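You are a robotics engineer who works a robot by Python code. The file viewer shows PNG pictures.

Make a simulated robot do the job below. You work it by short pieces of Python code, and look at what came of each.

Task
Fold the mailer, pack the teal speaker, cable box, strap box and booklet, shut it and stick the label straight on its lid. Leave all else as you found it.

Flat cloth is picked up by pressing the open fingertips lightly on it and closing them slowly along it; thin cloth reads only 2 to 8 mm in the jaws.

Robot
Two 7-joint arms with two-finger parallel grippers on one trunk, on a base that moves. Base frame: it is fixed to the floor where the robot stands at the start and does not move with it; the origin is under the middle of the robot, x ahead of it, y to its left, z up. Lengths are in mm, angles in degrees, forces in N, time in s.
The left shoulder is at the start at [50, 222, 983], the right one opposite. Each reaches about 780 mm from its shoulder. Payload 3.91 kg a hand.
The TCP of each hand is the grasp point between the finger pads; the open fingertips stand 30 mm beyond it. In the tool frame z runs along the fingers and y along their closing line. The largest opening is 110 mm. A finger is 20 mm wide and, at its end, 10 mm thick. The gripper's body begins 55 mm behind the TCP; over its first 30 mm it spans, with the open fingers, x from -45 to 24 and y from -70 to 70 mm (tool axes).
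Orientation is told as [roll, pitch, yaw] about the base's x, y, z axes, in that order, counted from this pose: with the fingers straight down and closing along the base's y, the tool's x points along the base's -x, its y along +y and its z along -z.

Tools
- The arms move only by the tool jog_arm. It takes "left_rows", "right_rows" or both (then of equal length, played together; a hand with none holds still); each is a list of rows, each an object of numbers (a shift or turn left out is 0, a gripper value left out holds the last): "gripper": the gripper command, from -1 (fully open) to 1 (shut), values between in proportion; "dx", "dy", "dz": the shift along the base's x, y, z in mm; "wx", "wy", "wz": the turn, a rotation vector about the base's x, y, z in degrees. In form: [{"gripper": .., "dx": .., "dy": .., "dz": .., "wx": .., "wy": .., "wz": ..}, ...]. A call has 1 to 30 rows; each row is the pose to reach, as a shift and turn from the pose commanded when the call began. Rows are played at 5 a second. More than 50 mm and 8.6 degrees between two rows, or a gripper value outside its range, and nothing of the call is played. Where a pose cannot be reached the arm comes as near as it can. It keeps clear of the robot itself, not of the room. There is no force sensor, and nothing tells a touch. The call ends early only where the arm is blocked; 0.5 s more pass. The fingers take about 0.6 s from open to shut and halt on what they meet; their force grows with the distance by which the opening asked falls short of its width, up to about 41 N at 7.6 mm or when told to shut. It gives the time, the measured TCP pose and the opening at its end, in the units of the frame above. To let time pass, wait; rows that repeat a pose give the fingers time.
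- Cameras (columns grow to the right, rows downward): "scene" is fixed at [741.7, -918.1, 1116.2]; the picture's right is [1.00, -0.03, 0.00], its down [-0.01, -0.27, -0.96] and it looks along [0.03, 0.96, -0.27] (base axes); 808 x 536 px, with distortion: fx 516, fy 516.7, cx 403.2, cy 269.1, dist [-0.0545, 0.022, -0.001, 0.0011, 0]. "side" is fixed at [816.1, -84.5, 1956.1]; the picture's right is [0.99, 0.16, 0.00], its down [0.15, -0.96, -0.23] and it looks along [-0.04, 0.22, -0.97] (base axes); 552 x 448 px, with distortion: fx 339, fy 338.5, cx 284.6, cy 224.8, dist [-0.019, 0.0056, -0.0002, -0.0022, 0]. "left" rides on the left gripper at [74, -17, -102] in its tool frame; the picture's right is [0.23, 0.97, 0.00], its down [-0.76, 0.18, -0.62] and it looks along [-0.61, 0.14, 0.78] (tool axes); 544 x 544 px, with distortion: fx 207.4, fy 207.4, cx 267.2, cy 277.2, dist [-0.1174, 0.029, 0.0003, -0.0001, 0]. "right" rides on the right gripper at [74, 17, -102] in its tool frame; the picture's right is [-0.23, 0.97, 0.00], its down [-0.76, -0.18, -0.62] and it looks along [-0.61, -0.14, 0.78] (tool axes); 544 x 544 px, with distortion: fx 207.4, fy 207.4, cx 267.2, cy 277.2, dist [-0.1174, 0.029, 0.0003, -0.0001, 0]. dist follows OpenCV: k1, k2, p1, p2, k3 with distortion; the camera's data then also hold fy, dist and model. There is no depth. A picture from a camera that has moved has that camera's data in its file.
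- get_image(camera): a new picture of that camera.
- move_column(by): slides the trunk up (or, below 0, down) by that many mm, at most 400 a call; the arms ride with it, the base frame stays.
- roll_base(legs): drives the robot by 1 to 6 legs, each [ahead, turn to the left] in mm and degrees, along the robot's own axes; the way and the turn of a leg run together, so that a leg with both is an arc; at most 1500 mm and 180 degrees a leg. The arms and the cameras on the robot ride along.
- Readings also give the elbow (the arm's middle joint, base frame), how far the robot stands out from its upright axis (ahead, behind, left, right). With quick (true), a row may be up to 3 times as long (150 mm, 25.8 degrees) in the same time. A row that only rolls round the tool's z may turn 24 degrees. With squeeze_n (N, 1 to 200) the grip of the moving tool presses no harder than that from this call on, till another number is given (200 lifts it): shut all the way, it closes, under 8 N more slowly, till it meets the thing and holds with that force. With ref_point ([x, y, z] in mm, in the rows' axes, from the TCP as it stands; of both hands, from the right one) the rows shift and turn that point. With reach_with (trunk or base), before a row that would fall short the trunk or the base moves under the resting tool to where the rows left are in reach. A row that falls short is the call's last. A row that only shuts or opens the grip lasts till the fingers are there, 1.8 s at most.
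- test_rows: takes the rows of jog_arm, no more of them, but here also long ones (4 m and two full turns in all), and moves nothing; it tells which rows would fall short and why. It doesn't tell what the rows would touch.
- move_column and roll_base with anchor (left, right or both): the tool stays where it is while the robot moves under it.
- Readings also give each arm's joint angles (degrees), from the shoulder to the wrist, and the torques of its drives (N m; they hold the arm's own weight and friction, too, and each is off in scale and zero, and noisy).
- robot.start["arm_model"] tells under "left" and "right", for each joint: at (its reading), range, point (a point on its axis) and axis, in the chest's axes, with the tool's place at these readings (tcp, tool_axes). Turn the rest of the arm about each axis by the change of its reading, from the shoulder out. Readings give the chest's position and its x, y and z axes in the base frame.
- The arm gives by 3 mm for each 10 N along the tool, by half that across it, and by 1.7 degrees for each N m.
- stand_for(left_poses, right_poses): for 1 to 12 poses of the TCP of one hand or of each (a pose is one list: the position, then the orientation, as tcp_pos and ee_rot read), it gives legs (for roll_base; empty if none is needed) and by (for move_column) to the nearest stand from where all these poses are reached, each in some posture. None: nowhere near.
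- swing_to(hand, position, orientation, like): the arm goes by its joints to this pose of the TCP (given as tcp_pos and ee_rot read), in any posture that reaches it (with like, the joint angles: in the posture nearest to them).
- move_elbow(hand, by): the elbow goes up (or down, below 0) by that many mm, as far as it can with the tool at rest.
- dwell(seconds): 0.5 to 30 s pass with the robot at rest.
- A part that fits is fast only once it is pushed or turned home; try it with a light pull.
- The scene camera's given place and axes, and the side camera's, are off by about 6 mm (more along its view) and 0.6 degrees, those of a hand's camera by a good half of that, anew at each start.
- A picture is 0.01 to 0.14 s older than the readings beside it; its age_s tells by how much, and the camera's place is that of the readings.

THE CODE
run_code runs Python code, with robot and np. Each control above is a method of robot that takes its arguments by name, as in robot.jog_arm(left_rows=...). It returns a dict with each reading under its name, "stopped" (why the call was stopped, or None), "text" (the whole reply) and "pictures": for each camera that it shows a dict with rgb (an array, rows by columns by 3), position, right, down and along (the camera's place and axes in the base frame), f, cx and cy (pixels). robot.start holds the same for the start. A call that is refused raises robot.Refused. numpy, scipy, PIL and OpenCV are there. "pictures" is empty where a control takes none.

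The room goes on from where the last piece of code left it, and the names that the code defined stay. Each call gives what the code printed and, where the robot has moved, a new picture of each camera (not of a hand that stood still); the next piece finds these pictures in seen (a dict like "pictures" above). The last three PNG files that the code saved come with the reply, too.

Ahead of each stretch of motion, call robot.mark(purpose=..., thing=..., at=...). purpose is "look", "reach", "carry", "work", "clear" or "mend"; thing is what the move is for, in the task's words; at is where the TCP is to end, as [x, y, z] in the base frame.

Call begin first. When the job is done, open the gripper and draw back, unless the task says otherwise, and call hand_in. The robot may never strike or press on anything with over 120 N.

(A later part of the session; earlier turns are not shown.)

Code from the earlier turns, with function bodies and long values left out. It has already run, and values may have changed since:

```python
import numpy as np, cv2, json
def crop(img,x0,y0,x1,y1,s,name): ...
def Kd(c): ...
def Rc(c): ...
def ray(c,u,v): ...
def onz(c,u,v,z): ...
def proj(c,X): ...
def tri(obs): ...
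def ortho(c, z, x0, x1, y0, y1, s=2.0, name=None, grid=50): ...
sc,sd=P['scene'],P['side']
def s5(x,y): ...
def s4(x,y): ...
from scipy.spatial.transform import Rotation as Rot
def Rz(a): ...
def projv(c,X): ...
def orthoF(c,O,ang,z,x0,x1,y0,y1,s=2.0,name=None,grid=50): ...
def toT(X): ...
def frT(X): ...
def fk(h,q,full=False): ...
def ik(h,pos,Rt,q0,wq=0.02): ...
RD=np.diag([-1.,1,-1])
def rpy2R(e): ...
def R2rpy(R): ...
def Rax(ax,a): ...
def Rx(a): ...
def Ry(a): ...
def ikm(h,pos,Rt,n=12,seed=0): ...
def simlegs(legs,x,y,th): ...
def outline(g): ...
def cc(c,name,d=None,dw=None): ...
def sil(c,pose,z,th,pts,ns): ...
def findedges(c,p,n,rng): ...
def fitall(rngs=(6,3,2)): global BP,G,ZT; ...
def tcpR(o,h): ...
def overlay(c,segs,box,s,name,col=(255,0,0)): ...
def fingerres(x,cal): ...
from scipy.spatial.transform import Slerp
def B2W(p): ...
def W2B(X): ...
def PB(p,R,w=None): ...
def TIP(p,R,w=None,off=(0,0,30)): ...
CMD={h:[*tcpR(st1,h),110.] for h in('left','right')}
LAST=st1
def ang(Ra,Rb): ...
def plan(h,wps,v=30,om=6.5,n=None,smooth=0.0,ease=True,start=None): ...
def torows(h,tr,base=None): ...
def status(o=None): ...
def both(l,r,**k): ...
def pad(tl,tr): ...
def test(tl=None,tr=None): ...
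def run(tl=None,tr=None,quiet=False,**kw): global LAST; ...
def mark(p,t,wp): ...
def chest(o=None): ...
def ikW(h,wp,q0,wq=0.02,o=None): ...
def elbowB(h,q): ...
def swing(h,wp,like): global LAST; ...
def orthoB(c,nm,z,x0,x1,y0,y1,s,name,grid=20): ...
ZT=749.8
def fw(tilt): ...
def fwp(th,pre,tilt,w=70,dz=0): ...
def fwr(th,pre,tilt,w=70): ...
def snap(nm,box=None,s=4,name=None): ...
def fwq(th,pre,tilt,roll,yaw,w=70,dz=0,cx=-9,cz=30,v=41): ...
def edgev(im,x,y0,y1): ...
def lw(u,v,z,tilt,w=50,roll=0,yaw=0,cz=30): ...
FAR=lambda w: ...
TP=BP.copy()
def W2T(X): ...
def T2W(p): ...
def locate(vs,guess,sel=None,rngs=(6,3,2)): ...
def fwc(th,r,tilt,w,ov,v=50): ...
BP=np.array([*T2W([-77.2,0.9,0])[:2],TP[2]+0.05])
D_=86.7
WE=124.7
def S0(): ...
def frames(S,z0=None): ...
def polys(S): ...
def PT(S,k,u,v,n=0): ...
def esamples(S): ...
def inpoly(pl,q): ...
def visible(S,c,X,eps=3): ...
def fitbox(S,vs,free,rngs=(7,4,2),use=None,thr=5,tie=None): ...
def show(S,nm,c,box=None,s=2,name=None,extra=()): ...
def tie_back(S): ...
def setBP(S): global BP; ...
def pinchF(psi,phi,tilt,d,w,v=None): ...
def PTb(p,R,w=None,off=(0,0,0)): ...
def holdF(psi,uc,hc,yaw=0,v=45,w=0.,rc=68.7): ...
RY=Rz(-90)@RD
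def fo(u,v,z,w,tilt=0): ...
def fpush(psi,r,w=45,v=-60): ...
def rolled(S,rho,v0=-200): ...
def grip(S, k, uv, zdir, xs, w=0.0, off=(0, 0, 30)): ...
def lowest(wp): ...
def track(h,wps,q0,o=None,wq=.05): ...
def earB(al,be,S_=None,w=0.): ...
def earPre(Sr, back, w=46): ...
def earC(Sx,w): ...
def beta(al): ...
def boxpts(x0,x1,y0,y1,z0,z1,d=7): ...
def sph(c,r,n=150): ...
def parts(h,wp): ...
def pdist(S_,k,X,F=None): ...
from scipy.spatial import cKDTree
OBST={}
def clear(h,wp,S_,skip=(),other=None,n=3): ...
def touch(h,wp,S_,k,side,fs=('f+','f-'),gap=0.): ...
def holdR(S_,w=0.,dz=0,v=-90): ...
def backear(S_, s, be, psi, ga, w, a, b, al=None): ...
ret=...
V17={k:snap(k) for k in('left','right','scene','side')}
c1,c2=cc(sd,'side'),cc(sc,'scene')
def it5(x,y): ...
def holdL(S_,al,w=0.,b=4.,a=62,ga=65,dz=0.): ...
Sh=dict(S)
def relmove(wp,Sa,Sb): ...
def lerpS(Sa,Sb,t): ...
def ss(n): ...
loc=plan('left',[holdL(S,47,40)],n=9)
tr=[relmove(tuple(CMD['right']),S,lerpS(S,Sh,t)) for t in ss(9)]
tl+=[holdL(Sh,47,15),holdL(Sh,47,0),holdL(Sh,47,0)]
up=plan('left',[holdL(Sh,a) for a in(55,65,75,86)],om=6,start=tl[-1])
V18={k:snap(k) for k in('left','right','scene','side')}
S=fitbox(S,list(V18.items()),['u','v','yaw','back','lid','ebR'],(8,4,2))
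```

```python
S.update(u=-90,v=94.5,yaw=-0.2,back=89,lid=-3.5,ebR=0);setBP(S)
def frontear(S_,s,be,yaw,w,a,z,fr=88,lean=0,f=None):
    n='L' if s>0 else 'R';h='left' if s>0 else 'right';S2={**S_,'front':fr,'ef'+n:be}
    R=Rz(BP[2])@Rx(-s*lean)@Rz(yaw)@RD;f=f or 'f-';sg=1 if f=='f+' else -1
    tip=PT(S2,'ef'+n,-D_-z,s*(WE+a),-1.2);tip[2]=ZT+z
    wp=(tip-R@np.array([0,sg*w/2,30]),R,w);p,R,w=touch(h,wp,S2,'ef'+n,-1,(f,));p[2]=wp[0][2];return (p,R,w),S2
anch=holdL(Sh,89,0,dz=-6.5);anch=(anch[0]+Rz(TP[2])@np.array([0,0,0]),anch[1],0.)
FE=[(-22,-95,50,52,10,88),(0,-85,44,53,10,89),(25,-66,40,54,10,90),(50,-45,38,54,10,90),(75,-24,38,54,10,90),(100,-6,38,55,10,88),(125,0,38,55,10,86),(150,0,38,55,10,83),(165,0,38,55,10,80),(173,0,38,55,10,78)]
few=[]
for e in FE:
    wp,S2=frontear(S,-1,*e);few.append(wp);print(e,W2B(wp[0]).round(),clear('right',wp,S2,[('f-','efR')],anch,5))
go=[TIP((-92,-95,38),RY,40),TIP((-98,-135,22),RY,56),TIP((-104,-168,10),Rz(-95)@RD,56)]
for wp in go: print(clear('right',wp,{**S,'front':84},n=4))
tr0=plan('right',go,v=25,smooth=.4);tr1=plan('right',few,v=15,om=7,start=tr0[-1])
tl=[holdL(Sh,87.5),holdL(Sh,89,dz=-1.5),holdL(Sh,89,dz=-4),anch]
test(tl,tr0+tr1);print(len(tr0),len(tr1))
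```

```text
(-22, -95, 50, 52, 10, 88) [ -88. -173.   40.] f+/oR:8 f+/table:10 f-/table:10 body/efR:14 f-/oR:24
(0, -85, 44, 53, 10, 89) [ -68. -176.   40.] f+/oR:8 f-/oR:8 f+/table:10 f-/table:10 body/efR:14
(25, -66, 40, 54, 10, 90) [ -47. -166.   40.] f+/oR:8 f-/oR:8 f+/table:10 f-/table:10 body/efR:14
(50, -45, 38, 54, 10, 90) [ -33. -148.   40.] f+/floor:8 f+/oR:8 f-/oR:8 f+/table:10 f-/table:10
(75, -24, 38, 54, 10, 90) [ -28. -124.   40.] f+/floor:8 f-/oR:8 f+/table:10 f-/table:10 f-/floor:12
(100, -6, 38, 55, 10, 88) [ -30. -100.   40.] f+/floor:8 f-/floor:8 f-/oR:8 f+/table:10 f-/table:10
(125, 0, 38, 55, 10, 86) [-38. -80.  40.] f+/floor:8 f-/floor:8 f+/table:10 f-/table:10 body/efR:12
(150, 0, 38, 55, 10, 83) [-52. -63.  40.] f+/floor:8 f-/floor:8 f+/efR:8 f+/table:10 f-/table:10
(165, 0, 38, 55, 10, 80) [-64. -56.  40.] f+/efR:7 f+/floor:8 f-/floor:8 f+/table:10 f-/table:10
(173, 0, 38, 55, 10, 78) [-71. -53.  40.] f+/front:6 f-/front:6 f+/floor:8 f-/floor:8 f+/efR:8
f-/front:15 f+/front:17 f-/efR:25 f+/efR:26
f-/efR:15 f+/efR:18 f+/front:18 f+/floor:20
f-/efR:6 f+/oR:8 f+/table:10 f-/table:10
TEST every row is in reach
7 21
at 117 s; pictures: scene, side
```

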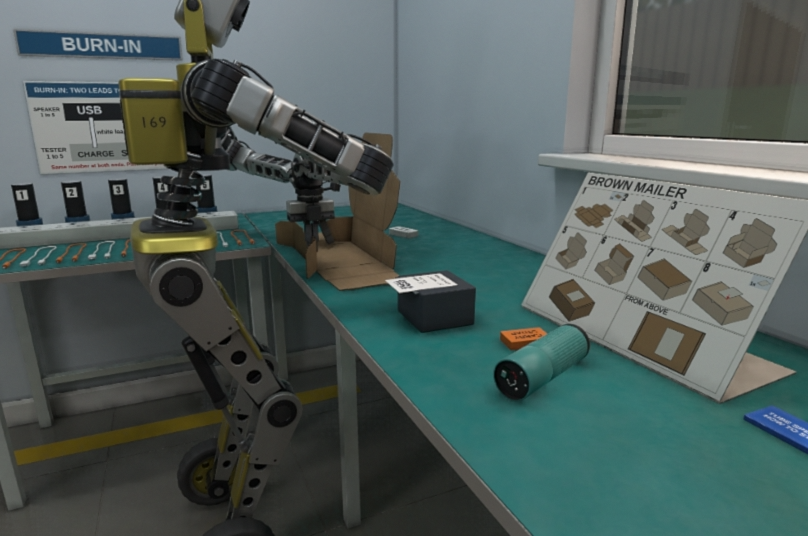

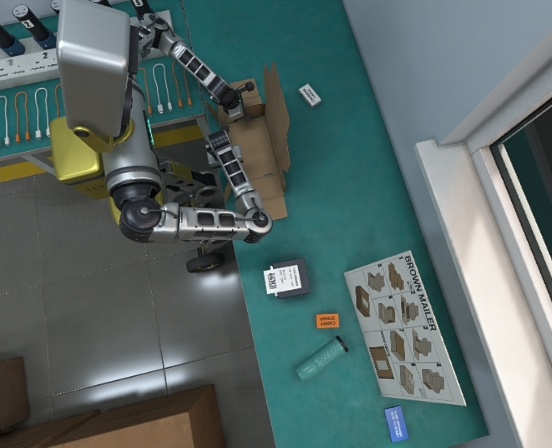

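```python
c0=tuple(CMD['right']);tr0=[c0]*3+[(c0[0],c0[1],25.)]+plan('right',go,v=25,smooth=.4,start=(c0[0],c0[1],25.))
mark('reach','mailer front ear',tr0[-1]);run(tl,tr0)
mark('work','mailer front ear',tr1[-1]);run(None,tr1+[tr1[-1]]*2)
V19={k:snap(k) for k in('left','right','scene','side')}
S2=dict(S);S2.update(front=78,efR=170)
S2=fitbox(S2,list(V19.items()),['u','v','yaw','back','front','efR'],(8,4,2))
show(S2,'right',V19['right'],(0,0,544,350),2.2);show(S2,'scene',V19['scene'],(250,80,510,310),4)
```

```text
L B [ 13.9 127.   33.4] err [ 1.7 -0.9  6.2] [ 0.1  1.3 -0.2] w 2.0 q [  28   56  -64  120 -150   70   60] T [3.39, 3.38, 1.02, 1.86, 0.49, -0.12, -0.05]
R B [-105.  -166.5   40.4] err [-1.   1.5  0.4] [ 0.3 -0.   0.1] w 56.4 q [  57   31 -100  124 -129   85   15] T [5.86, 0.56, 3.13, 4.34, 0.08, 0.08, -0.04]
["left joints allow a turn about the tool's z of: [280.0, -140.0]", "right joints allow a turn about the tool's z of: [200.0, -220.0]"]
L B [ 13.8 127.   33.4] err [ 1.6 -0.8  6.2] [ 0.1  1.3 -0.2] w 2.0 q [  28   56  -64  120 -150   70   60] T [3.48, 3.67, 1.11, 1.76, 0.49, -0.17, -0.06]
R B [-70.5 -52.8  40.3] err [ 0.6 -0.3  0.3] [0.1 0.1 0.3] w 38.7 q [  70    5 -109  102 -114   75  -75] T [6.72, -2.96, 3.94, 3.35, 0.18, -0.08, -0.03]
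["right joints allow a turn about the tool's z of: [280.0, -100.0]"]
n [140, 59, 192, 210] med 0.51 {'u': -90.9, 'v': 94.0, 'yaw': -1.3, 'back': 86.0, 'front': 82.2, 'efR': 170.1}
at 124 s; pictures: scene, right, side, right_m.png, scene_m.png
```

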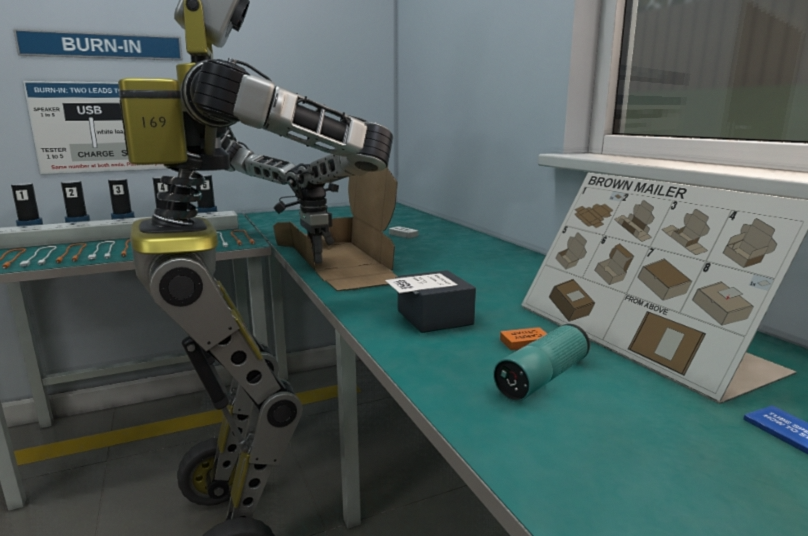

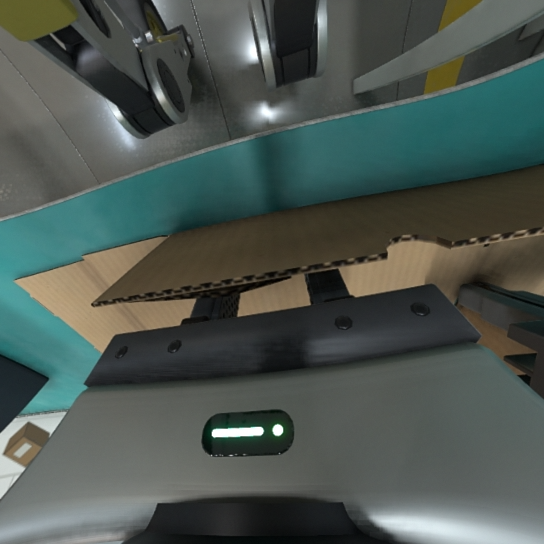

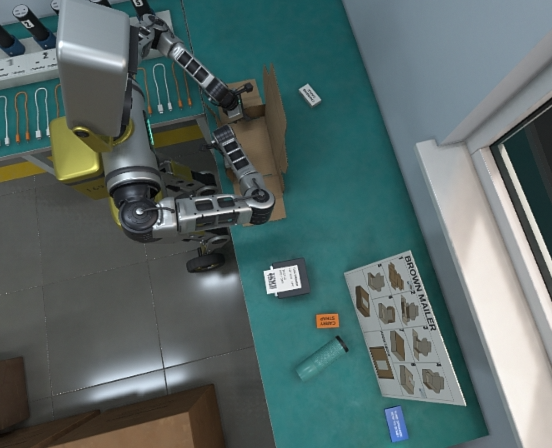

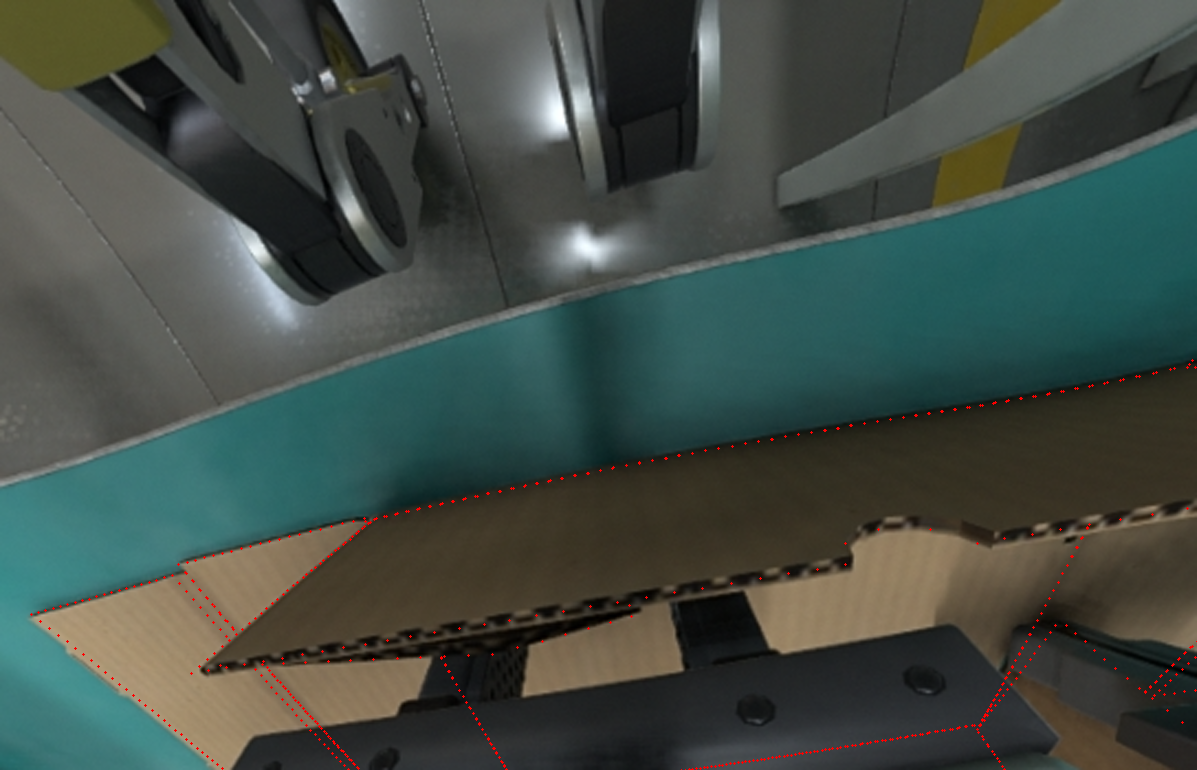

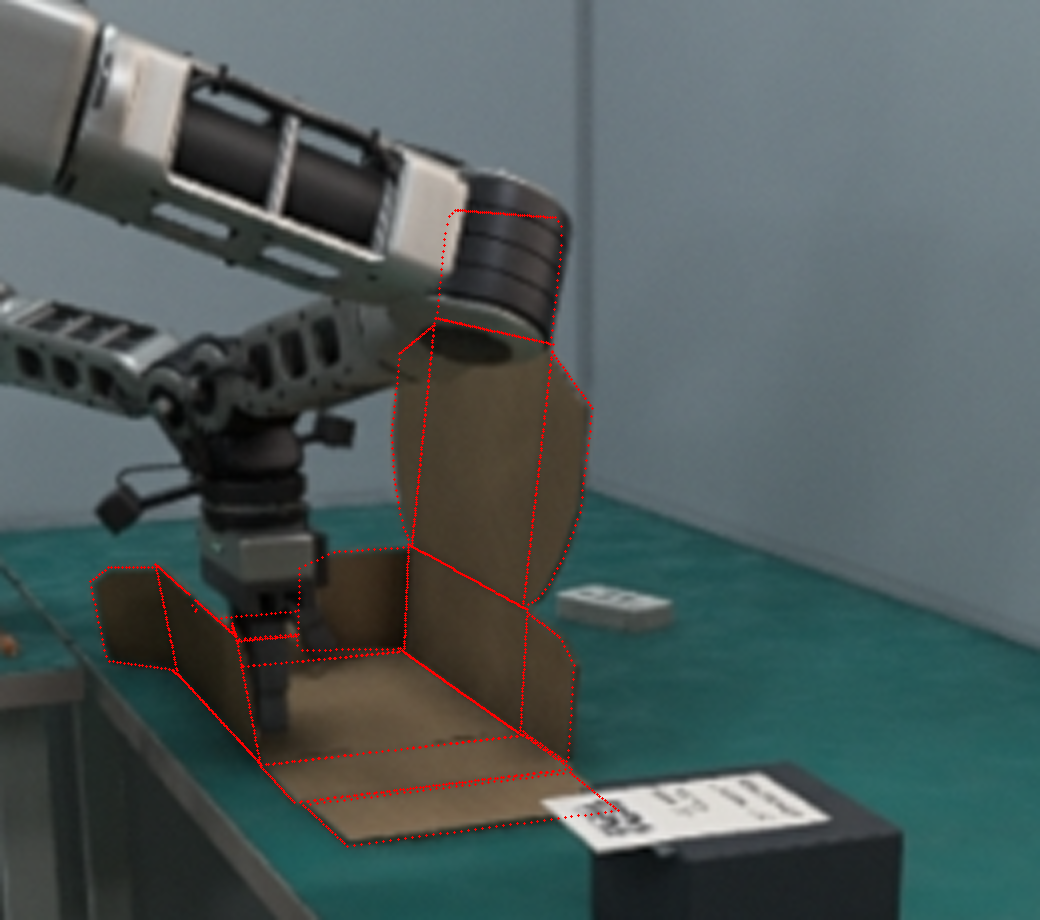

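```python
S.update(u=-90.5,v=94.2,yaw=-0.8,back=87,lid=-3.5,front=83,efR=85);setBP(S)
ret=[frontear(S,-1,*e)[0] for e in[(150,0,38,55,10,83),(125,0,40,56,12,84),(100,0,44,58,15,84),(78,-3,48,62,20,84),(66,-10,50,72,26,84)]]
EBR=[(3,8,38,30,50,45),(20,22,40,28,51,44),(40,40,43,28,52,43),(60,58,47,30,53,42),(80,76,52,32,54,40),(100,88,55,36,55,38),(125,90,55,36,55,36),(150,90,54,36,55,36),(163,90,53,36,55,36),(172,90,52,36,55,36)]
ebr=[backear(S,-1,*e)[0] for e in EBR]
e0=ebr[0];Fb=frames(S)['back'][0];pre=(e0[0]-Fb[:,1]*48-Fb[:,2]*10+[0,0,8],e0[1],34.)
Rm=Slerp([0,1],Rot.from_matrix([ret[-1][1],pre[1]]))
mid=[(B2W([14,-140,68]),Rm(.25).as_matrix(),46.),(B2W([40,-215,78]),Rm(.7).as_matrix(),40.),pre,(e0[0]-Fb[:,1]*12-Fb[:,2]*8,e0[1],32.)]
tr0=plan('right',ret+mid,v=22,om=7.5,smooth=.4)
for i,wp in enumerate(tr0): print(i,W2B(wp[0]).round(),clear('right',wp,{**S,'efR':85 if i>6 else 170},[],CMD['left'],3))
for e,wp in zip(EBR,ebr): print(e,clear('right',wp,{**S,'ebR':e[0]},[('f+','ebR')],CMD['left'],4))
tr1=plan('right',ebr,v=15,om=7,start=tr0[-1]);test(None,tr0+tr1);print(len(tr1))
```

```text
0 [-65. -56.  40.] f-/efR:2 f+/efR:5 f+/floor:8
1 [-52. -65.  40.] f+/floor:8 f-/floor:8 f+/efR:10
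2 [-38. -81.  42.] f+/floor:10 f-/floor:10 f+/table:12
3 [ -31. -100.   46.] f+/floor:14 f-/floor:14 f-/oR:14
4 [ -26. -120.   51.] f+/floor:19 f-/oR:19 f+/table:21
5 [ -19. -133.   57.] f-/oR:24 f+/floor:24 f-/table:26
6 [  -8. -136.   60.] f-/oR:26 f-/table:28 f+/floor:29
7 [   2. -138.   64.] f-/efR:19 f+/efR:23 f-/oR:28
8 [  12. -141.   67.] f-/efR:17 body/lid:21 body/dR:21
9 [  18. -151.   69.] body/dR:8 body/lid:12 f-/efR:22
10 [  22. -163.   71.] body/dR:-1 body/lid:23 f+/dR:28
11 [  26. -175.   73.] body/dR:-1 f+/dR:22 f+/ebR:26
12 [  30. -187.   74.] body/dR:0 f+/ebR:22 f+/dR:27
13 [  35. -200.   76.] body/dR:4 f+/ebR:18 f+/dR:32
14 [  39. -212.   77.] f+/ebR:13 body/dR:17 f+/dR:40
15 [  48. -220.   77.] f+/ebR:10 cam/dR:37 body/dR:37
16 [  59. -228.   76.] f+/ebR:1 cam/dR:38 f-/bR:43
17 [  69. -235.   74.] f+/ebR:-0 f-/ebR:37 f-/iR:44
18 [  79. -240.   73.] f+/ebR:10 f-/ebR:24 f-/iR:44
19 [  82. -229.   69.] f+/ebR:10 f-/ebR:19 f-/oR:41
20 [  81. -213.   66.] f+/ebR:7 f-/ebR:19 cam/dR:35
21 [  81. -208.   65.] f+/ebR:6 f-/ebR:19 cam/dR:30
(3, 8, 38, 30, 50, 45) cam/dR:19 f-/ebR:24 f+/oR:35 f-/oR:37
(20, 22, 40, 28, 51, 44) f-/ebR:24 cam/dR:27 f+/oR:35 f-/oR:37
(40, 40, 43, 28, 52, 43) f-/ebR:26 f-/efR:29 f+/oR:36 f-/oR:37
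(60, 58, 47, 30, 53, 42) f-/efR:-0 body/efR:12 f-/ebR:26 body/front:35
(80, 76, 52, 32, 54, 40) body/efR:4 f-/efR:17 f+/efR:17 f-/ebR:27
(100, 88, 55, 36, 55, 38) body/efR:5 f+/efR:10 f-/ebR:26 f+/oR:34
(125, 90, 55, 36, 55, 36) f-/ebR:14 body/efR:17 f+/efR:19 f+/floor:32
(150, 90, 54, 36, 55, 36) f-/ebR:7 body/efR:19 f+/back:25 f-/back:25
(163, 90, 53, 36, 55, 36) f-/ebR:6 f-/back:15 f+/back:15 body/efR:21
(172, 90, 52, 36, 55, 36) f-/ebR:6 f+/back:7 f-/back:7 cam/lid:19
TEST right hand would fall short: row 23, 24, 25, 26, 27, 28, 29, 30 (row 23: joint 5 at its end (1 is at the shoulder); short by 7.0 mm and 5.0 degrees; another posture of the arm reaches the last pose; with reach_with the robot looks for a place from which the rows are in reach)
19
at 124 s; pictures: scene, side
```

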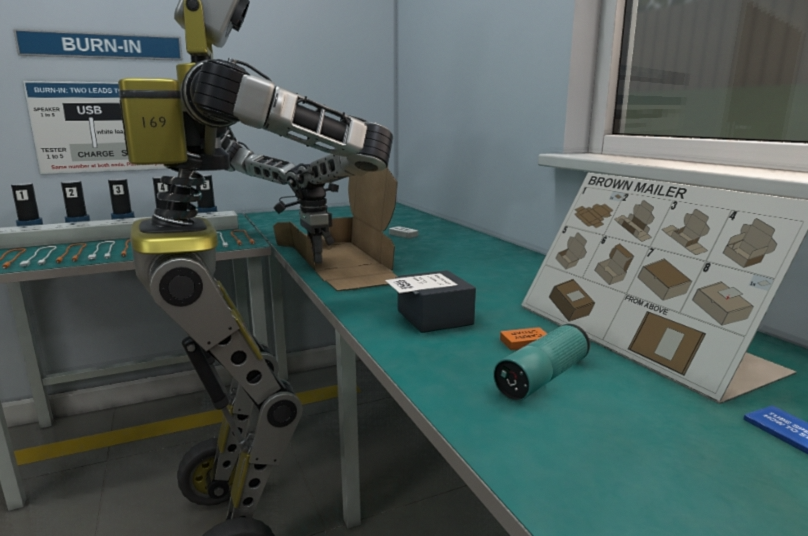

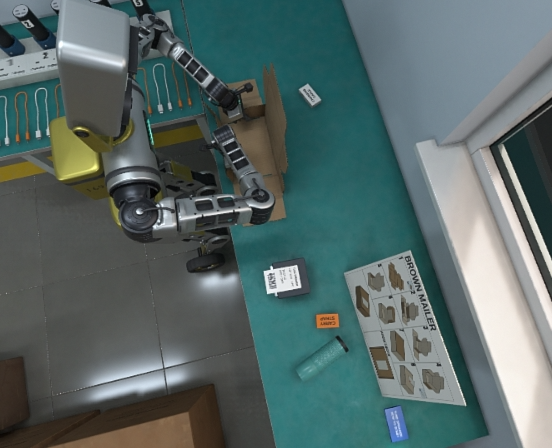

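```python
def backear2(S_,s,be,psi,ga,a,b,w=0.):
    n='L' if s>0 else 'R';h='left' if s>0 else 'right';S2={**S_,'eb'+n:psi};g=np.radians(ga)
    _,R,_=grip(S2,'eb'+n,(136,s*165),(-np.sin(g),-s*np.cos(g)),s)
    S2['eb'+n]=be;tip=PT(S2,'eb'+n,D_+b,s*(WE+a),-12);return touch(h,(tip-R[:,2]*30,R,w),S2,'eb'+n,-1)
for psi,ga in[(40,35),(50,40),(50,50),(60,45),(60,55),(70,55),(70,60),(80,60),(90,60)]:
    wp=backear2(S,-1,172,psi,ga,48,56);q,e=ikW('right',wp,LAST['right_joint angles'][:4]+[-130,70,60])
    print(psi,ga,clear('right',wp,{**S,'ebR':172},[('f+','ebR'),('f-','ebR')],CMD['left'],5),q.round())
```

```text
40 35 body/dR:3 body/efR:5 f+/back:6 f-/back:14 f+/lid:15 [  35.   37.  -74.  112. -163.   39.   37.]
50 40 f+/back:6 body/efR:8 f-/back:12 body/dR:14 f+/lid:17 [  24.   28.  -59.  114. -163.   57.   30.]
50 50 body/dR:5 f+/back:6 cam/lid:12 cam/dR:12 f-/back:12 [  68.   30. -104.  112. -153.   54.   67.]
60 45 f+/back:6 f-/back:11 body/efR:16 f+/lid:17 f-/lid:21 [  83.   19. -125.  114. -163.   58.  104.]
60 55 cam/lid:4 f+/back:6 cam/dR:8 f-/back:11 body/dR:12 [  69.   25. -103.  110. -147.   64.   75.]
70 55 f+/back:6 cam/lid:7 f-/back:9 cam/dR:11 f+/lid:16 [  68.   21. -102.  109. -149.   72.   84.]
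70 60 cam/lid:-1 cam/dR:4 f+/back:6 f-/back:9 cam/tuck:12 [  70.   20. -101.  107. -141.   72.   81.]
80 60 cam/lid:-1 cam/dR:5 f+/back:5 f-/back:7 cam/tuck:13 [  69.   16. -100.  105. -141.   78.   90.]
90 60 cam/lid:-1 cam/dR:7 f-/back:8 f+/back:8 cam/tuck:15 [  68.   13.  -99.  102. -141.   85.   99.]
at 124 s; pictures: none, as the robot has not moved
```

```python
def Rpost(s,out,lu,yaw=0): return Rz(BP[2])@Ry(-lu)@Rx(-s*out)@Rz(yaw)@RD
def backear3(S_,s,be,out,lu,a,b,yaw=0):
    n='L' if s>0 else 'R';h='left' if s>0 else 'right';S2={**S_,'eb'+n:be};R=Rpost(s,out,lu,yaw)
    tip=PT(S2,'eb'+n,D_+b,s*(WE+a),-12);return touch(h,(tip-R[:,2]*30,R,0.),S2,'eb'+n,-1)
EBR=[(0,55,0,54,48),(22,53,6,52,50),(45,45,13,50,53),(68,33,17,47,56),(90,22,19,46,56),(115,12,21,48,56),(140,5,23,50,55),(158,0,25,52,55),(171,0,26,52,55)]
ebr=[backear3(S,-1,*e) for e in EBR]
for e,wp in zip(EBR,ebr): print(e,W2B(wp[0]).round(),clear('right',wp,{**S,'ebR':e[0]},[('f+','ebR'),('f-','ebR')],CMD['left'],4))
ret=[frontear(S,-1,*e)[0] for e in[(150,0,38,55,10,83),(125,0,40,56,12,84),(100,0,44,58,15,84),(78,0,48,62,22,84)]]
e0=ebr[0]
mid=[(B2W([-12,-133,62]),Rpost(-1,5,0),48.),(B2W([14,-150,70]),Rpost(-1,16,4),36.),(B2W([34,-225,74]),Rpost(-1,36,2),10.),(B2W([75,-258,72]),Rpost(-1,50,0),0.),(B2W([108,-250,70]),e0[1],0.),(e0[0]+Rz(BP[2])@[5,-8,0],e0[1],0.)]
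tr0=plan('right',ret+mid,v=26,om=7.5,smooth=.4)
for i,wp in enumerate(tr0): print(i,W2B(wp[0]).round(),clear('right',wp,{**S,'efR':85 if i>3 else 170},[],CMD['left'],3))
tr1=plan('right',ebr,v=15,om=7,start=tr0[-1]);test(None,tr0+tr1);print(len(tr1))
```

```text
(0, 55, 0, 54, 48) [ 102. -203.   65.] body/dR:16 f-/oR:38 body/iR:38 f-/table:40
(22, 53, 6, 52, 50) [  81. -202.   69.] body/dR:12 f-/oR:40 f+/dR:41 f-/table:42
(45, 45, 13, 50, 53) [  60. -191.   76.] body/dR:27 f+/dR:38 f+/back:41 f-/oR:43
(68, 33, 17, 47, 56) [  44. -171.   83.] body/dR:26 f+/back:37 f-/back:41 f+/dR:41
(90, 22, 19, 46, 56) [  35. -146.   85.] body/dR:34 f+/back:37 f+/efR:37 f-/back:37
(115, 12, 21, 48, 56) [  30. -123.   87.] f-/efR:33 f+/efR:34 f-/back:38 f+/back:39
(140, 5, 23, 50, 55) [ 35. -98.  85.] f-/back:32 f+/back:33 f-/efR:39 f-/lid:40
(158, 0, 25, 52, 55) [ 45. -81.  85.] f+/back:22 f-/back:22 f+/lid:30 f-/lid:30
(171, 0, 26, 52, 55) [ 57. -75.  84.] f-/back:9 f+/back:9 f-/lid:19 f+/lid:19
0 [-65. -56.  40.] f-/efR:3 f+/efR:5 f+/floor:8
1 [-50. -67.  41.] f+/floor:8 f-/floor:8 f+/table:11
2 [-35. -87.  44.] f+/floor:11 f-/floor:11 f+/table:14
3 [ -29. -110.   50.] f+/floor:17 f-/oR:17 f-/floor:18
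4 [ -18. -128.   59.] f-/efR:17 f-/oR:24 f+/efR:24
5 [  -1. -140.   65.] f+/efR:10 f-/efR:23 f-/oR:28
6 [  13. -153.   70.] f+/efR:13 f-/oR:30 f-/efR:32
7 [  21. -176.   71.] f+/efR:23 f-/oR:32 body/dR:33
8 [  27. -200.   73.] f-/oR:34 f-/bR:35 body/dR:36
9 [  36. -223.   74.] f-/iR:38 f-/bR:38 f-/oR:38
10 [  53. -241.   73.] f+/ebR:25 f-/ebR:28 f-/iR:40
11 [  74. -254.   72.] f+/ebR:17 f-/ebR:23 f-/iR:42
12 [  96. -252.   71.] f+/ebR:13 f-/ebR:19 f-/iR:42
13 [ 107. -236.   68.] f+/ebR:6 f-/ebR:8 f-/oR:42
14 [ 107. -218.   66.] f+/ebR:5 f-/ebR:6 body/dR:31
15 [ 107. -211.   65.] f+/ebR:5 f-/ebR:6 body/dR:24
TEST every row is in reach
15
at 124 s; pictures: scene, side
```

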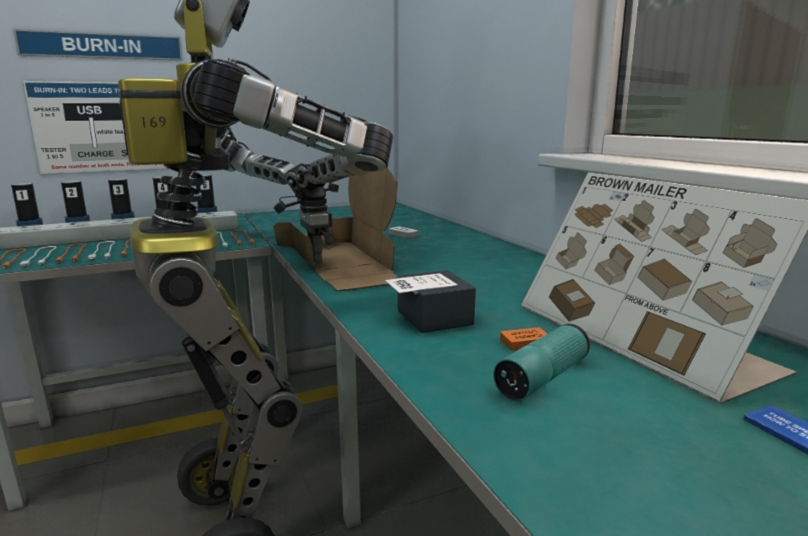

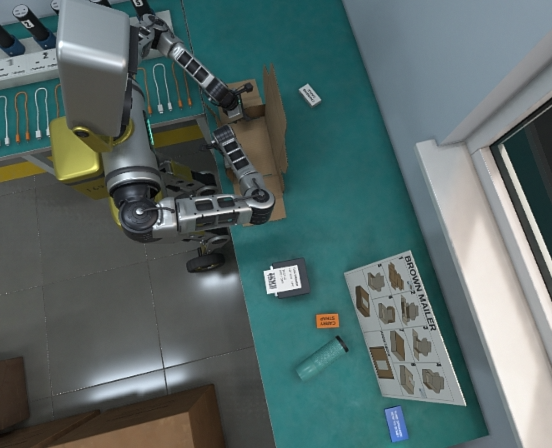

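```python
mark('reach','mailer back ear',tr0[-1]);run(None,tr0)
V20={k:snap(k) for k in('left','right','scene','side')}
S2=dict(S);S2.update(efR=75)
S2=fitbox(S2,list(V20.items()),['u','v','yaw','back','front','efR','ebR'],(12,8,4,2))
show(S2,'right',V20['right'],(0,0,544,350),2.2);show(S2,'scene',V20['scene'],(250,80,510,310),4);show(S2,'side',V20['side'],(190,40,350,250),5)
```

```text
L B [ 12.9 127.4  33.4] err [ 1.6 -0.9  6.2] [ 0.1  1.2 -0.2] w 2.0 q [  28   56  -64  120 -151   70   60] T [3.47, 3.92, 1.09, 1.81, 0.48, -0.22, -0.08]
R B [ 107.4 -210.3   65.4] err [0.8 0.9 0.2] [ 0.1  0.1 -0.2] w 0.0 q [  40   44  -60   82  -67   54 -170] T [7.59, 5.82, 3.86, 4.37, 0.57, -0.21, -0.01]
["right joints allow a turn about the tool's z of: [360.0, 0.0]"]
n [130, 153, 234, 304] med 0.5 {'u': -91.0, 'v': 94.2, 'yaw': -1.3, 'back': 86.2, 'front': 82.8, 'efR': 85.5, 'ebR': 0.3}
at 127 s; pictures: scene, right, side, right_m.png, scene_m.png, side_m.png
```

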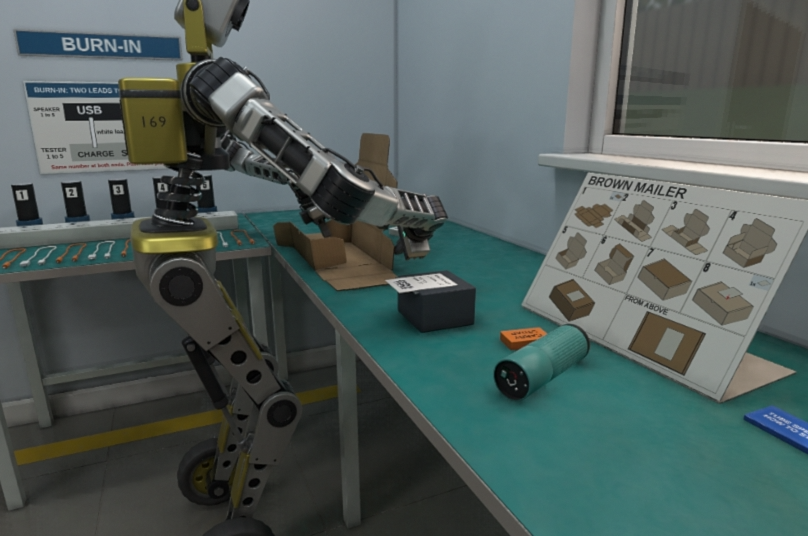

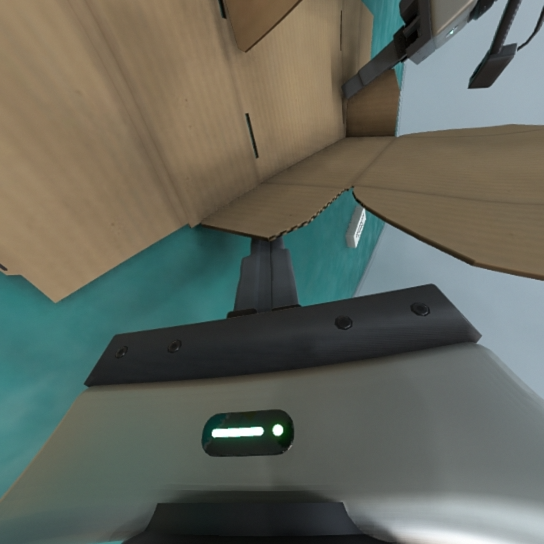

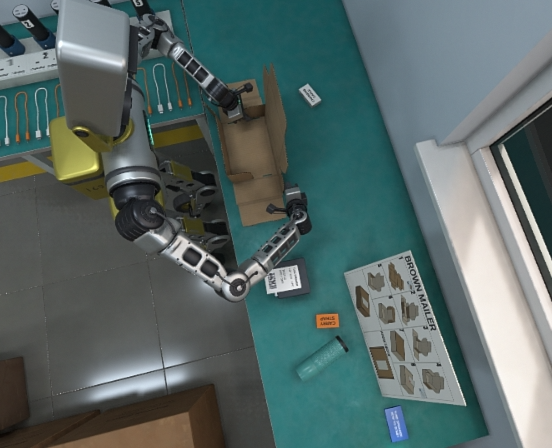

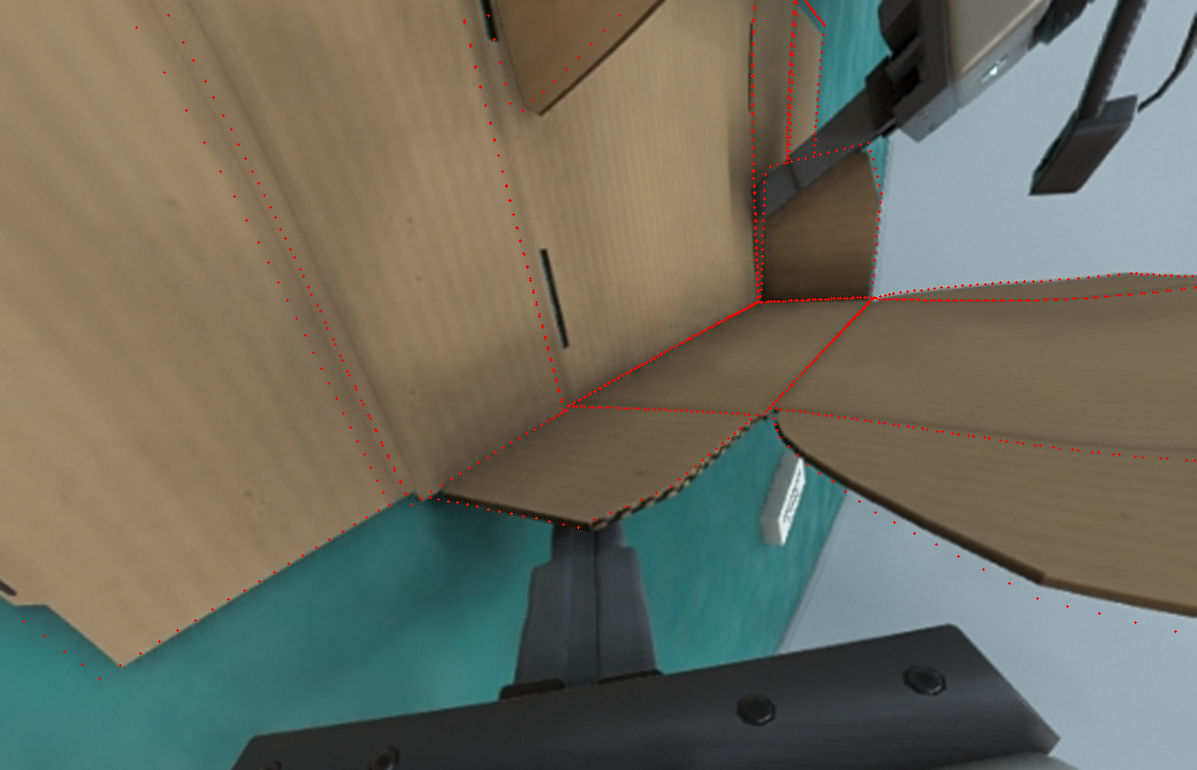

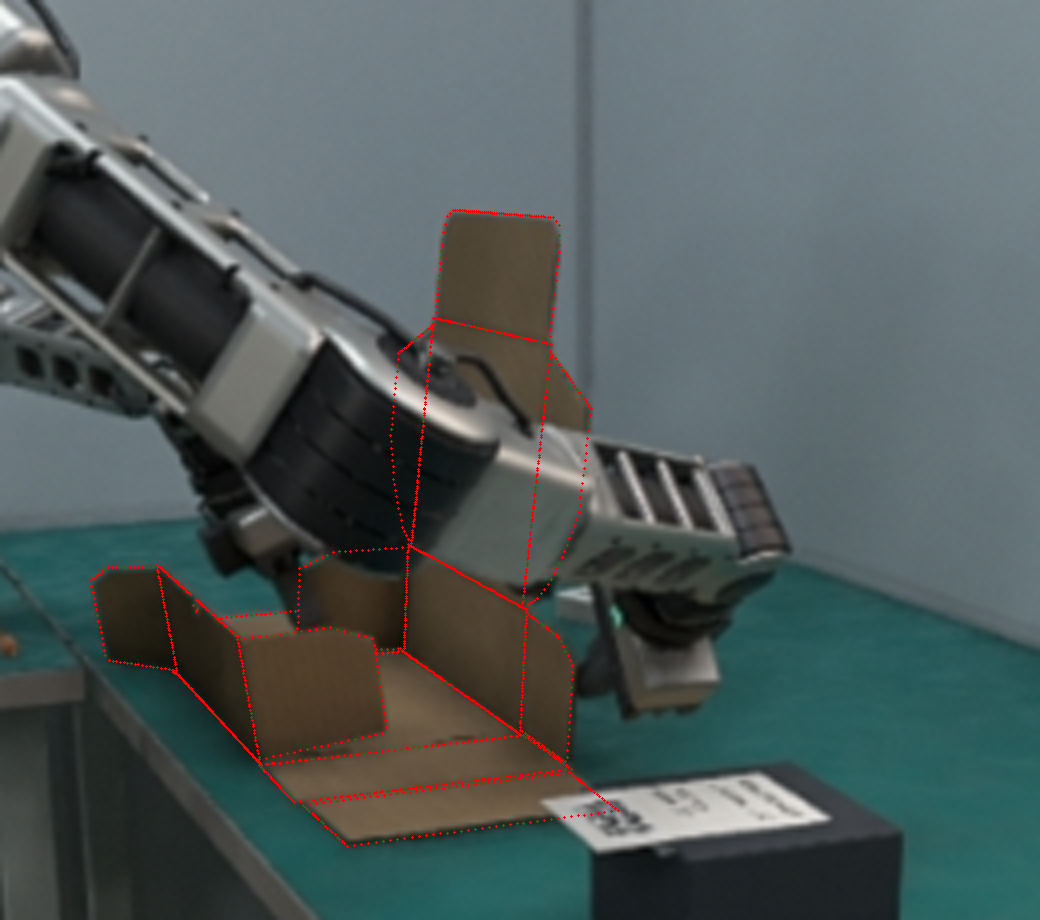

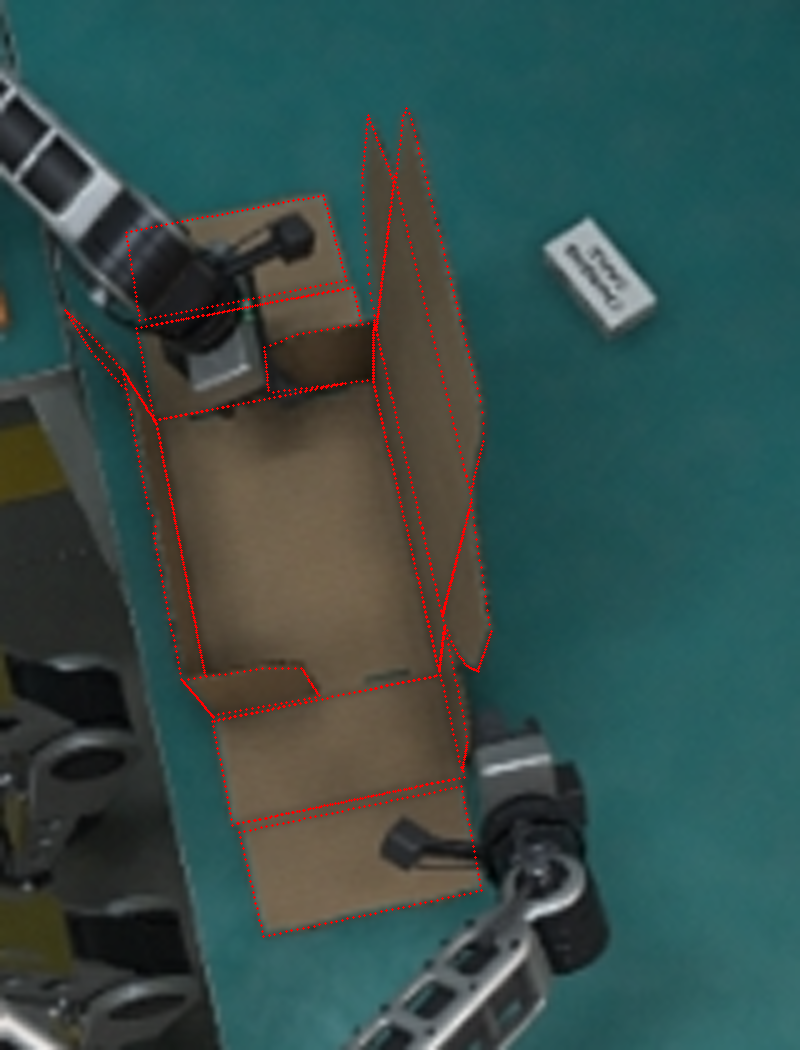

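```python
S.update(u=-91,v=94.2,yaw=-1.3,back=86.5,front=83,efR=85);setBP(S)
ebr=[backear3(S,-1,*e) for e in EBR]
tr1=plan('right',ebr,v=14,om=7)
mark('work','mailer back ear',tr1[-1]);run(None,tr1+[tr1[-1]]*2)
V21={k:snap(k) for k in('left','right','scene','side')}
S2=dict(S);S2.update(ebR=168)
S2=fitbox(S2,list(V21.items()),['u','v','yaw','back','ebR'],(8,4,2))
show(S2,'right',V21['right'],(0,0,544,350),2.2);show(S2,'left',V21['left'],(200,0,544,350),2.5)
```

```text
L B [ 12.  127.1  33.4] err [ 1.3 -1.2  6.2] [ 0.   1.1 -0. ] w 2.0 q [  28   56  -64  120 -151   70   60] T [3.81, 3.92, 1.27, 1.41, 0.43, 0.03, -0.07]
R B [ 57.3 -74.9  83.1] err [-0.2  0.2 -0.7] [-0.2  0.  -0.2] w 0.0 q [  56   13  -87  102 -149   92  -90] T [7.89, -2.72, 3.86, 3.8, -0.6, 0.11, -0.02]
["right joints allow a turn about the tool's z of: [270.0, -120.0]"]
n [125, 75, 227, 239] med 0.5 {'u': -91.3, 'v': 93.6, 'yaw': -1.1, 'back': 86.5, 'ebR': 165.8}
at 131 s; pictures: scene, right, side, right_m.png, left_m.png
```

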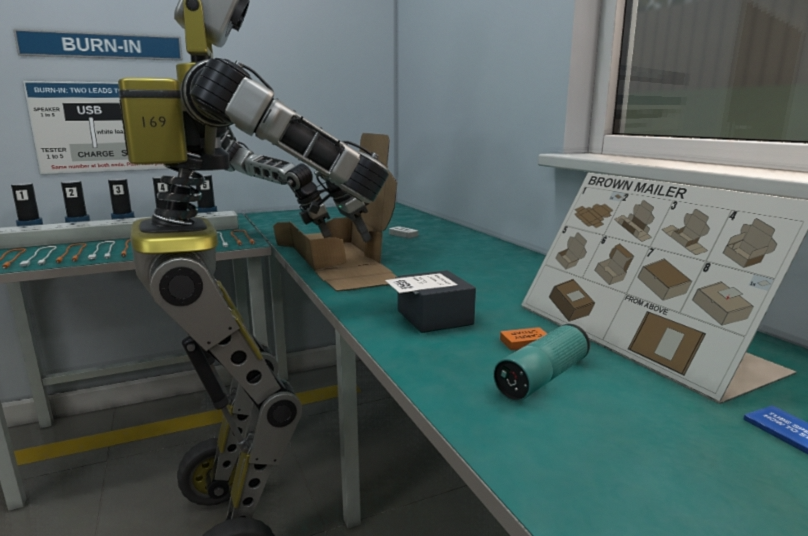

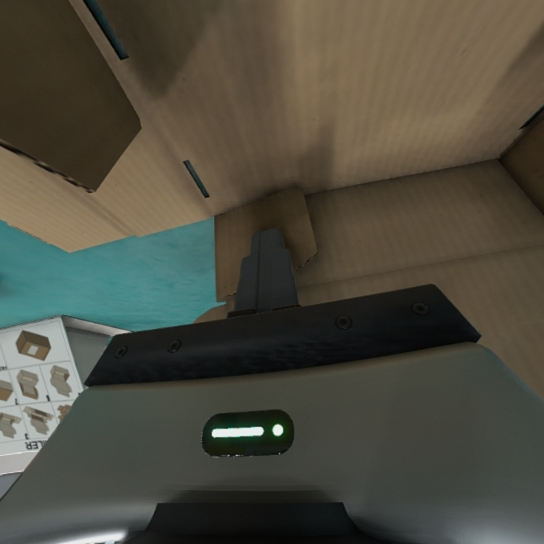

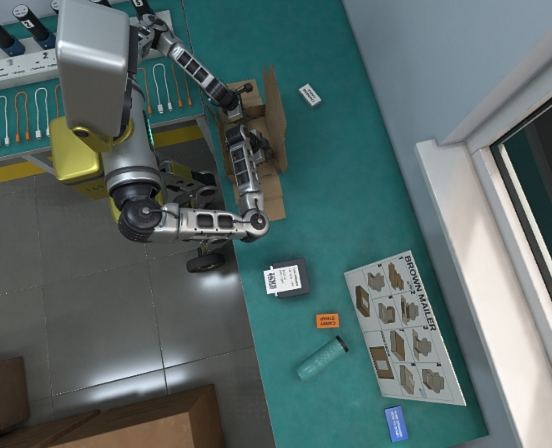

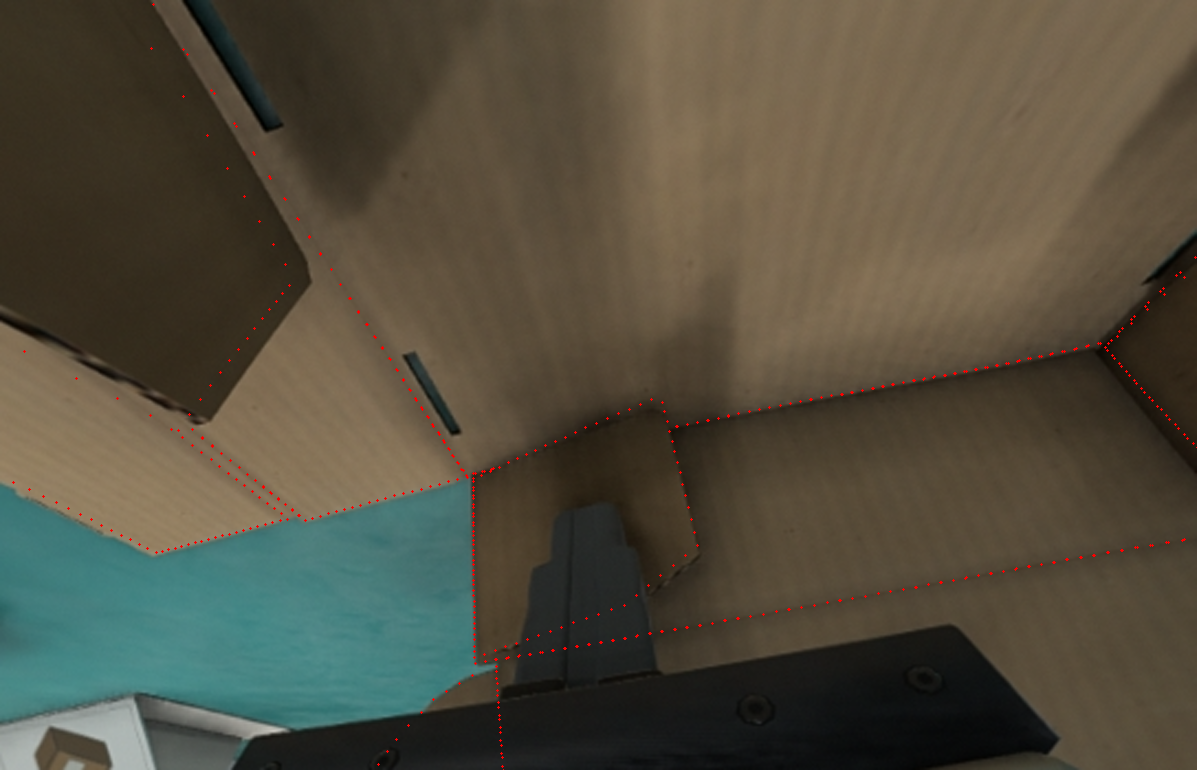

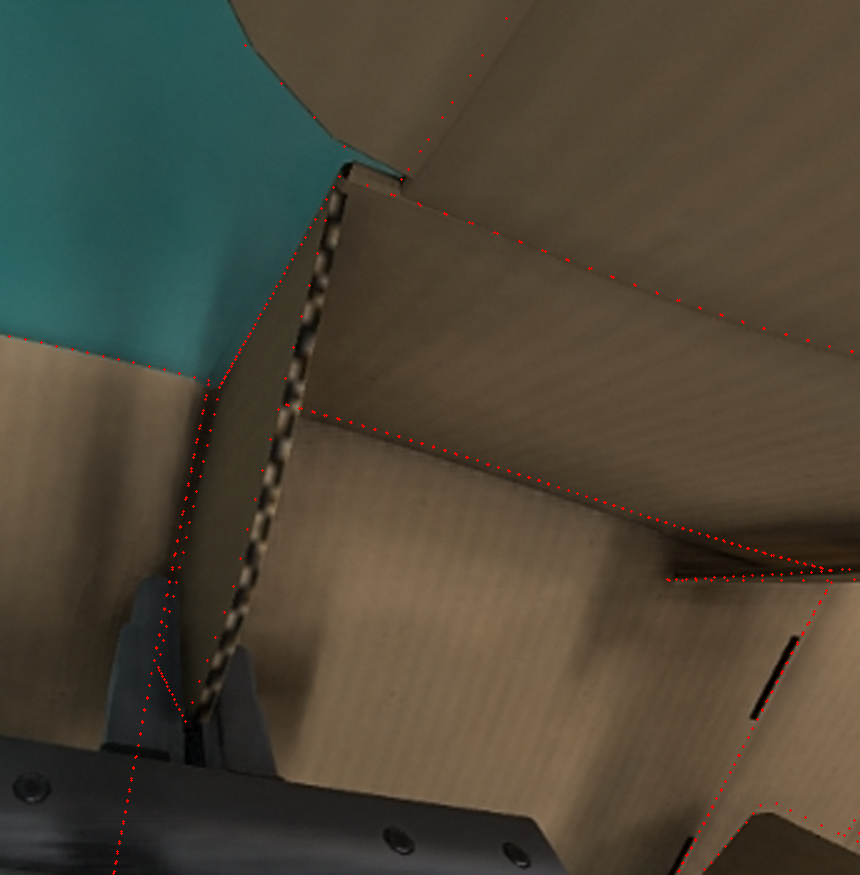

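```python
S.update(u=-91.2,v=93.9,yaw=-1.2,back=86.5,ebR=86,efR=86);setBP(S)
def sidepose(S_,s,tho,tau,h,lean,w,u=0,lu=0,yaw=0,gap=0.):
    n='L' if s>0 else 'R';hd='left' if s>0 else 'right';S2={**S_,'o'+n:tho,'b'+n:tau*.52,'i'+n:tau*.48}
    R=Rpost(s,lean,lu,yaw);sg=1 if (R[:,1]@(Rz(BP[2])@[0,-s,0]))>0 else -1
    tip=PT(S2,'i'+n,u,s*(217.7+h),-6);wp=(tip-R@np.array([0,sg*(w/2+4),30]),R,w)
    return touch(hd,wp,S2,'i'+n,-1,('f+' if sg>0 else 'f-',),gap),S2
def sideO(S_,s,z,lean,w,u=0,lu=0,yaw=0,y=129.4):
    R=Rpost(s,lean,lu,yaw);sg=1 if (R[:,1]@(Rz(BP[2])@[0,-s,0]))>0 else -1
    return (B2W([u,s*y,z])-R@np.array([0,-sg*w/2,30]),R,w)
def tipB(wp,sg): return W2B(wp[0]+wp[1]@[0,sg*wp[2]/2,30]).round().tolist()
SW=[(16,8,42,52,0),(25,11,40,52,0),(37,14,37,51,8),(50,18,34,49,22),(63,21,32,47,36),(76,25,31,44,45),(88,31,31,41,46),(91,45,33,39,46),(91,60,35,36,46)]
for e in SW:
    wp,S2=sidepose(S,-1,*e);print(e,tipB(wp,1),tipB(wp,-1),clear('right',wp,S2,[('f+','iR')],CMD['left'],4),ikW('right',wp,[45,45,-65,100,-75,55,-140])[0].round())
for e in[(76,34,46),(73,25,46),(69,15,46),(63,5,46),(52,0,44),(42,0,38),(34,0,28),(28,0,16)]:
    wp=sideO(S,-1,*e);t=tipB(wp,1);print(e,t,'tau',round(90+np.degrees(np.arctan2(88.5-t[2],123+t[1]))),'h',round(np.hypot(88.5-t[2],123+t[1])),clear('right',wp,{**S,'oR':90,'bR':60,'iR':60},['iR','oR','bR'],CMD['left'],3))
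```

```text
(16, 8, 42, 52, 0) [-0.0, -264.0, 20.0] [-0.0, -264.0, 20.0] f-/table:12 f-/iR:15 body/table:18 f+/table:20 [  -1.   47.  -21.  100.  -84.   65. -171.]
(25, 11, 40, 52, 0) [0.0, -252.0, 48.0] [0.0, -252.0, 48.0] f-/iR:16 f+/bR:39 f-/table:40 body/iR:42 [  22.   65.  -55.  106.  -67.   46. -171.]
(37, 14, 37, 51, 8) [0.0, -231.0, 76.0] [0.0, -236.0, 70.0] f-/iR:18 f+/bR:36 f-/bR:38 body/iR:42 [  31.   66.  -62.  111.  -70.   43. -162.]
(50, 18, 34, 49, 22) [-0.0, -206.0, 96.0] [-0.0, -220.0, 80.0] f-/iR:29 f+/bR:32 f-/bR:36 f+/oR:39 [  36.   65.  -64.  115.  -77.   44. -151.]
(63, 21, 32, 47, 36) [-0.0, -179.0, 109.0] [-0.0, -204.0, 83.0] f+/bR:29 f-/iR:35 f-/bR:35 f+/oR:36 [  39.   62.  -66.  118.  -85.   45. -141.]
(76, 25, 31, 44, 45) [0.0, -150.0, 117.0] [0.0, -182.0, 85.0] f+/bR:27 f-/bR:33 f-/iR:33 f-/oR:33 [  42.   57.  -67.  119.  -94.   49. -130.]
(88, 31, 31, 41, 46) [-0.0, -120.0, 116.0] [-0.0, -155.0, 86.0] f-/oR:23 f-/bR:23 f-/iR:25 f-/efR:26 [  44.   50.  -67.  119. -103.   54. -120.]
(91, 45, 33, 39, 46) [0.0, -105.0, 112.0] [0.0, -140.0, 83.0] f-/efR:11 f-/oR:13 f-/bR:13 f-/ebR:13 [  44.   46.  -68.  119. -107.   56. -116.]
(91, 60, 35, 36, 46) [0.0, -97.0, 106.0] [0.0, -134.0, 79.0] f-/efR:4 f-/oR:6 f-/ebR:6 f-/bR:8 [  46.   43.  -69.  118. -110.   60. -112.]
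(76, 34, 46) [0.0, -91.0, 102.0] tau 67 h 35 f-/efR:2 f-/ebR:2 f+/efR:45
(73, 25, 46) [-0.0, -88.0, 92.0] tau 84 h 35 f-/ebR:0 f-/efR:1 f+/efR:44
(69, 15, 46) [0.0, -85.0, 81.0] tau 101 h 39 f-/ebR:-0 f-/efR:1 f+/efR:44
(63, 5, 46) [0.0, -84.0, 67.0] tau 119 h 45 f-/ebR:-1 f-/efR:0 f+/ebR:45
(52, 0, 44) [0.0, -85.0, 52.0] tau 134 h 53 f-/ebR:-0 f-/efR:-0 f+/ebR:44
(42, 0, 38) [0.0, -91.0, 42.0] tau 145 h 56 f-/ebR:-0 f-/efR:-0 f+/ebR:38
(34, 0, 28) [0.0, -101.0, 34.0] tau 158 h 59 f-/ebR:-0 f-/efR:-0 f+/ebR:28
(28, 0, 16) [-0.0, -113.0, 28.0] tau 171 h 61 f-/ebR:-0 f-/efR:-0 f+/ebR:16
at 131 s; pictures: none, as the robot has not moved
```

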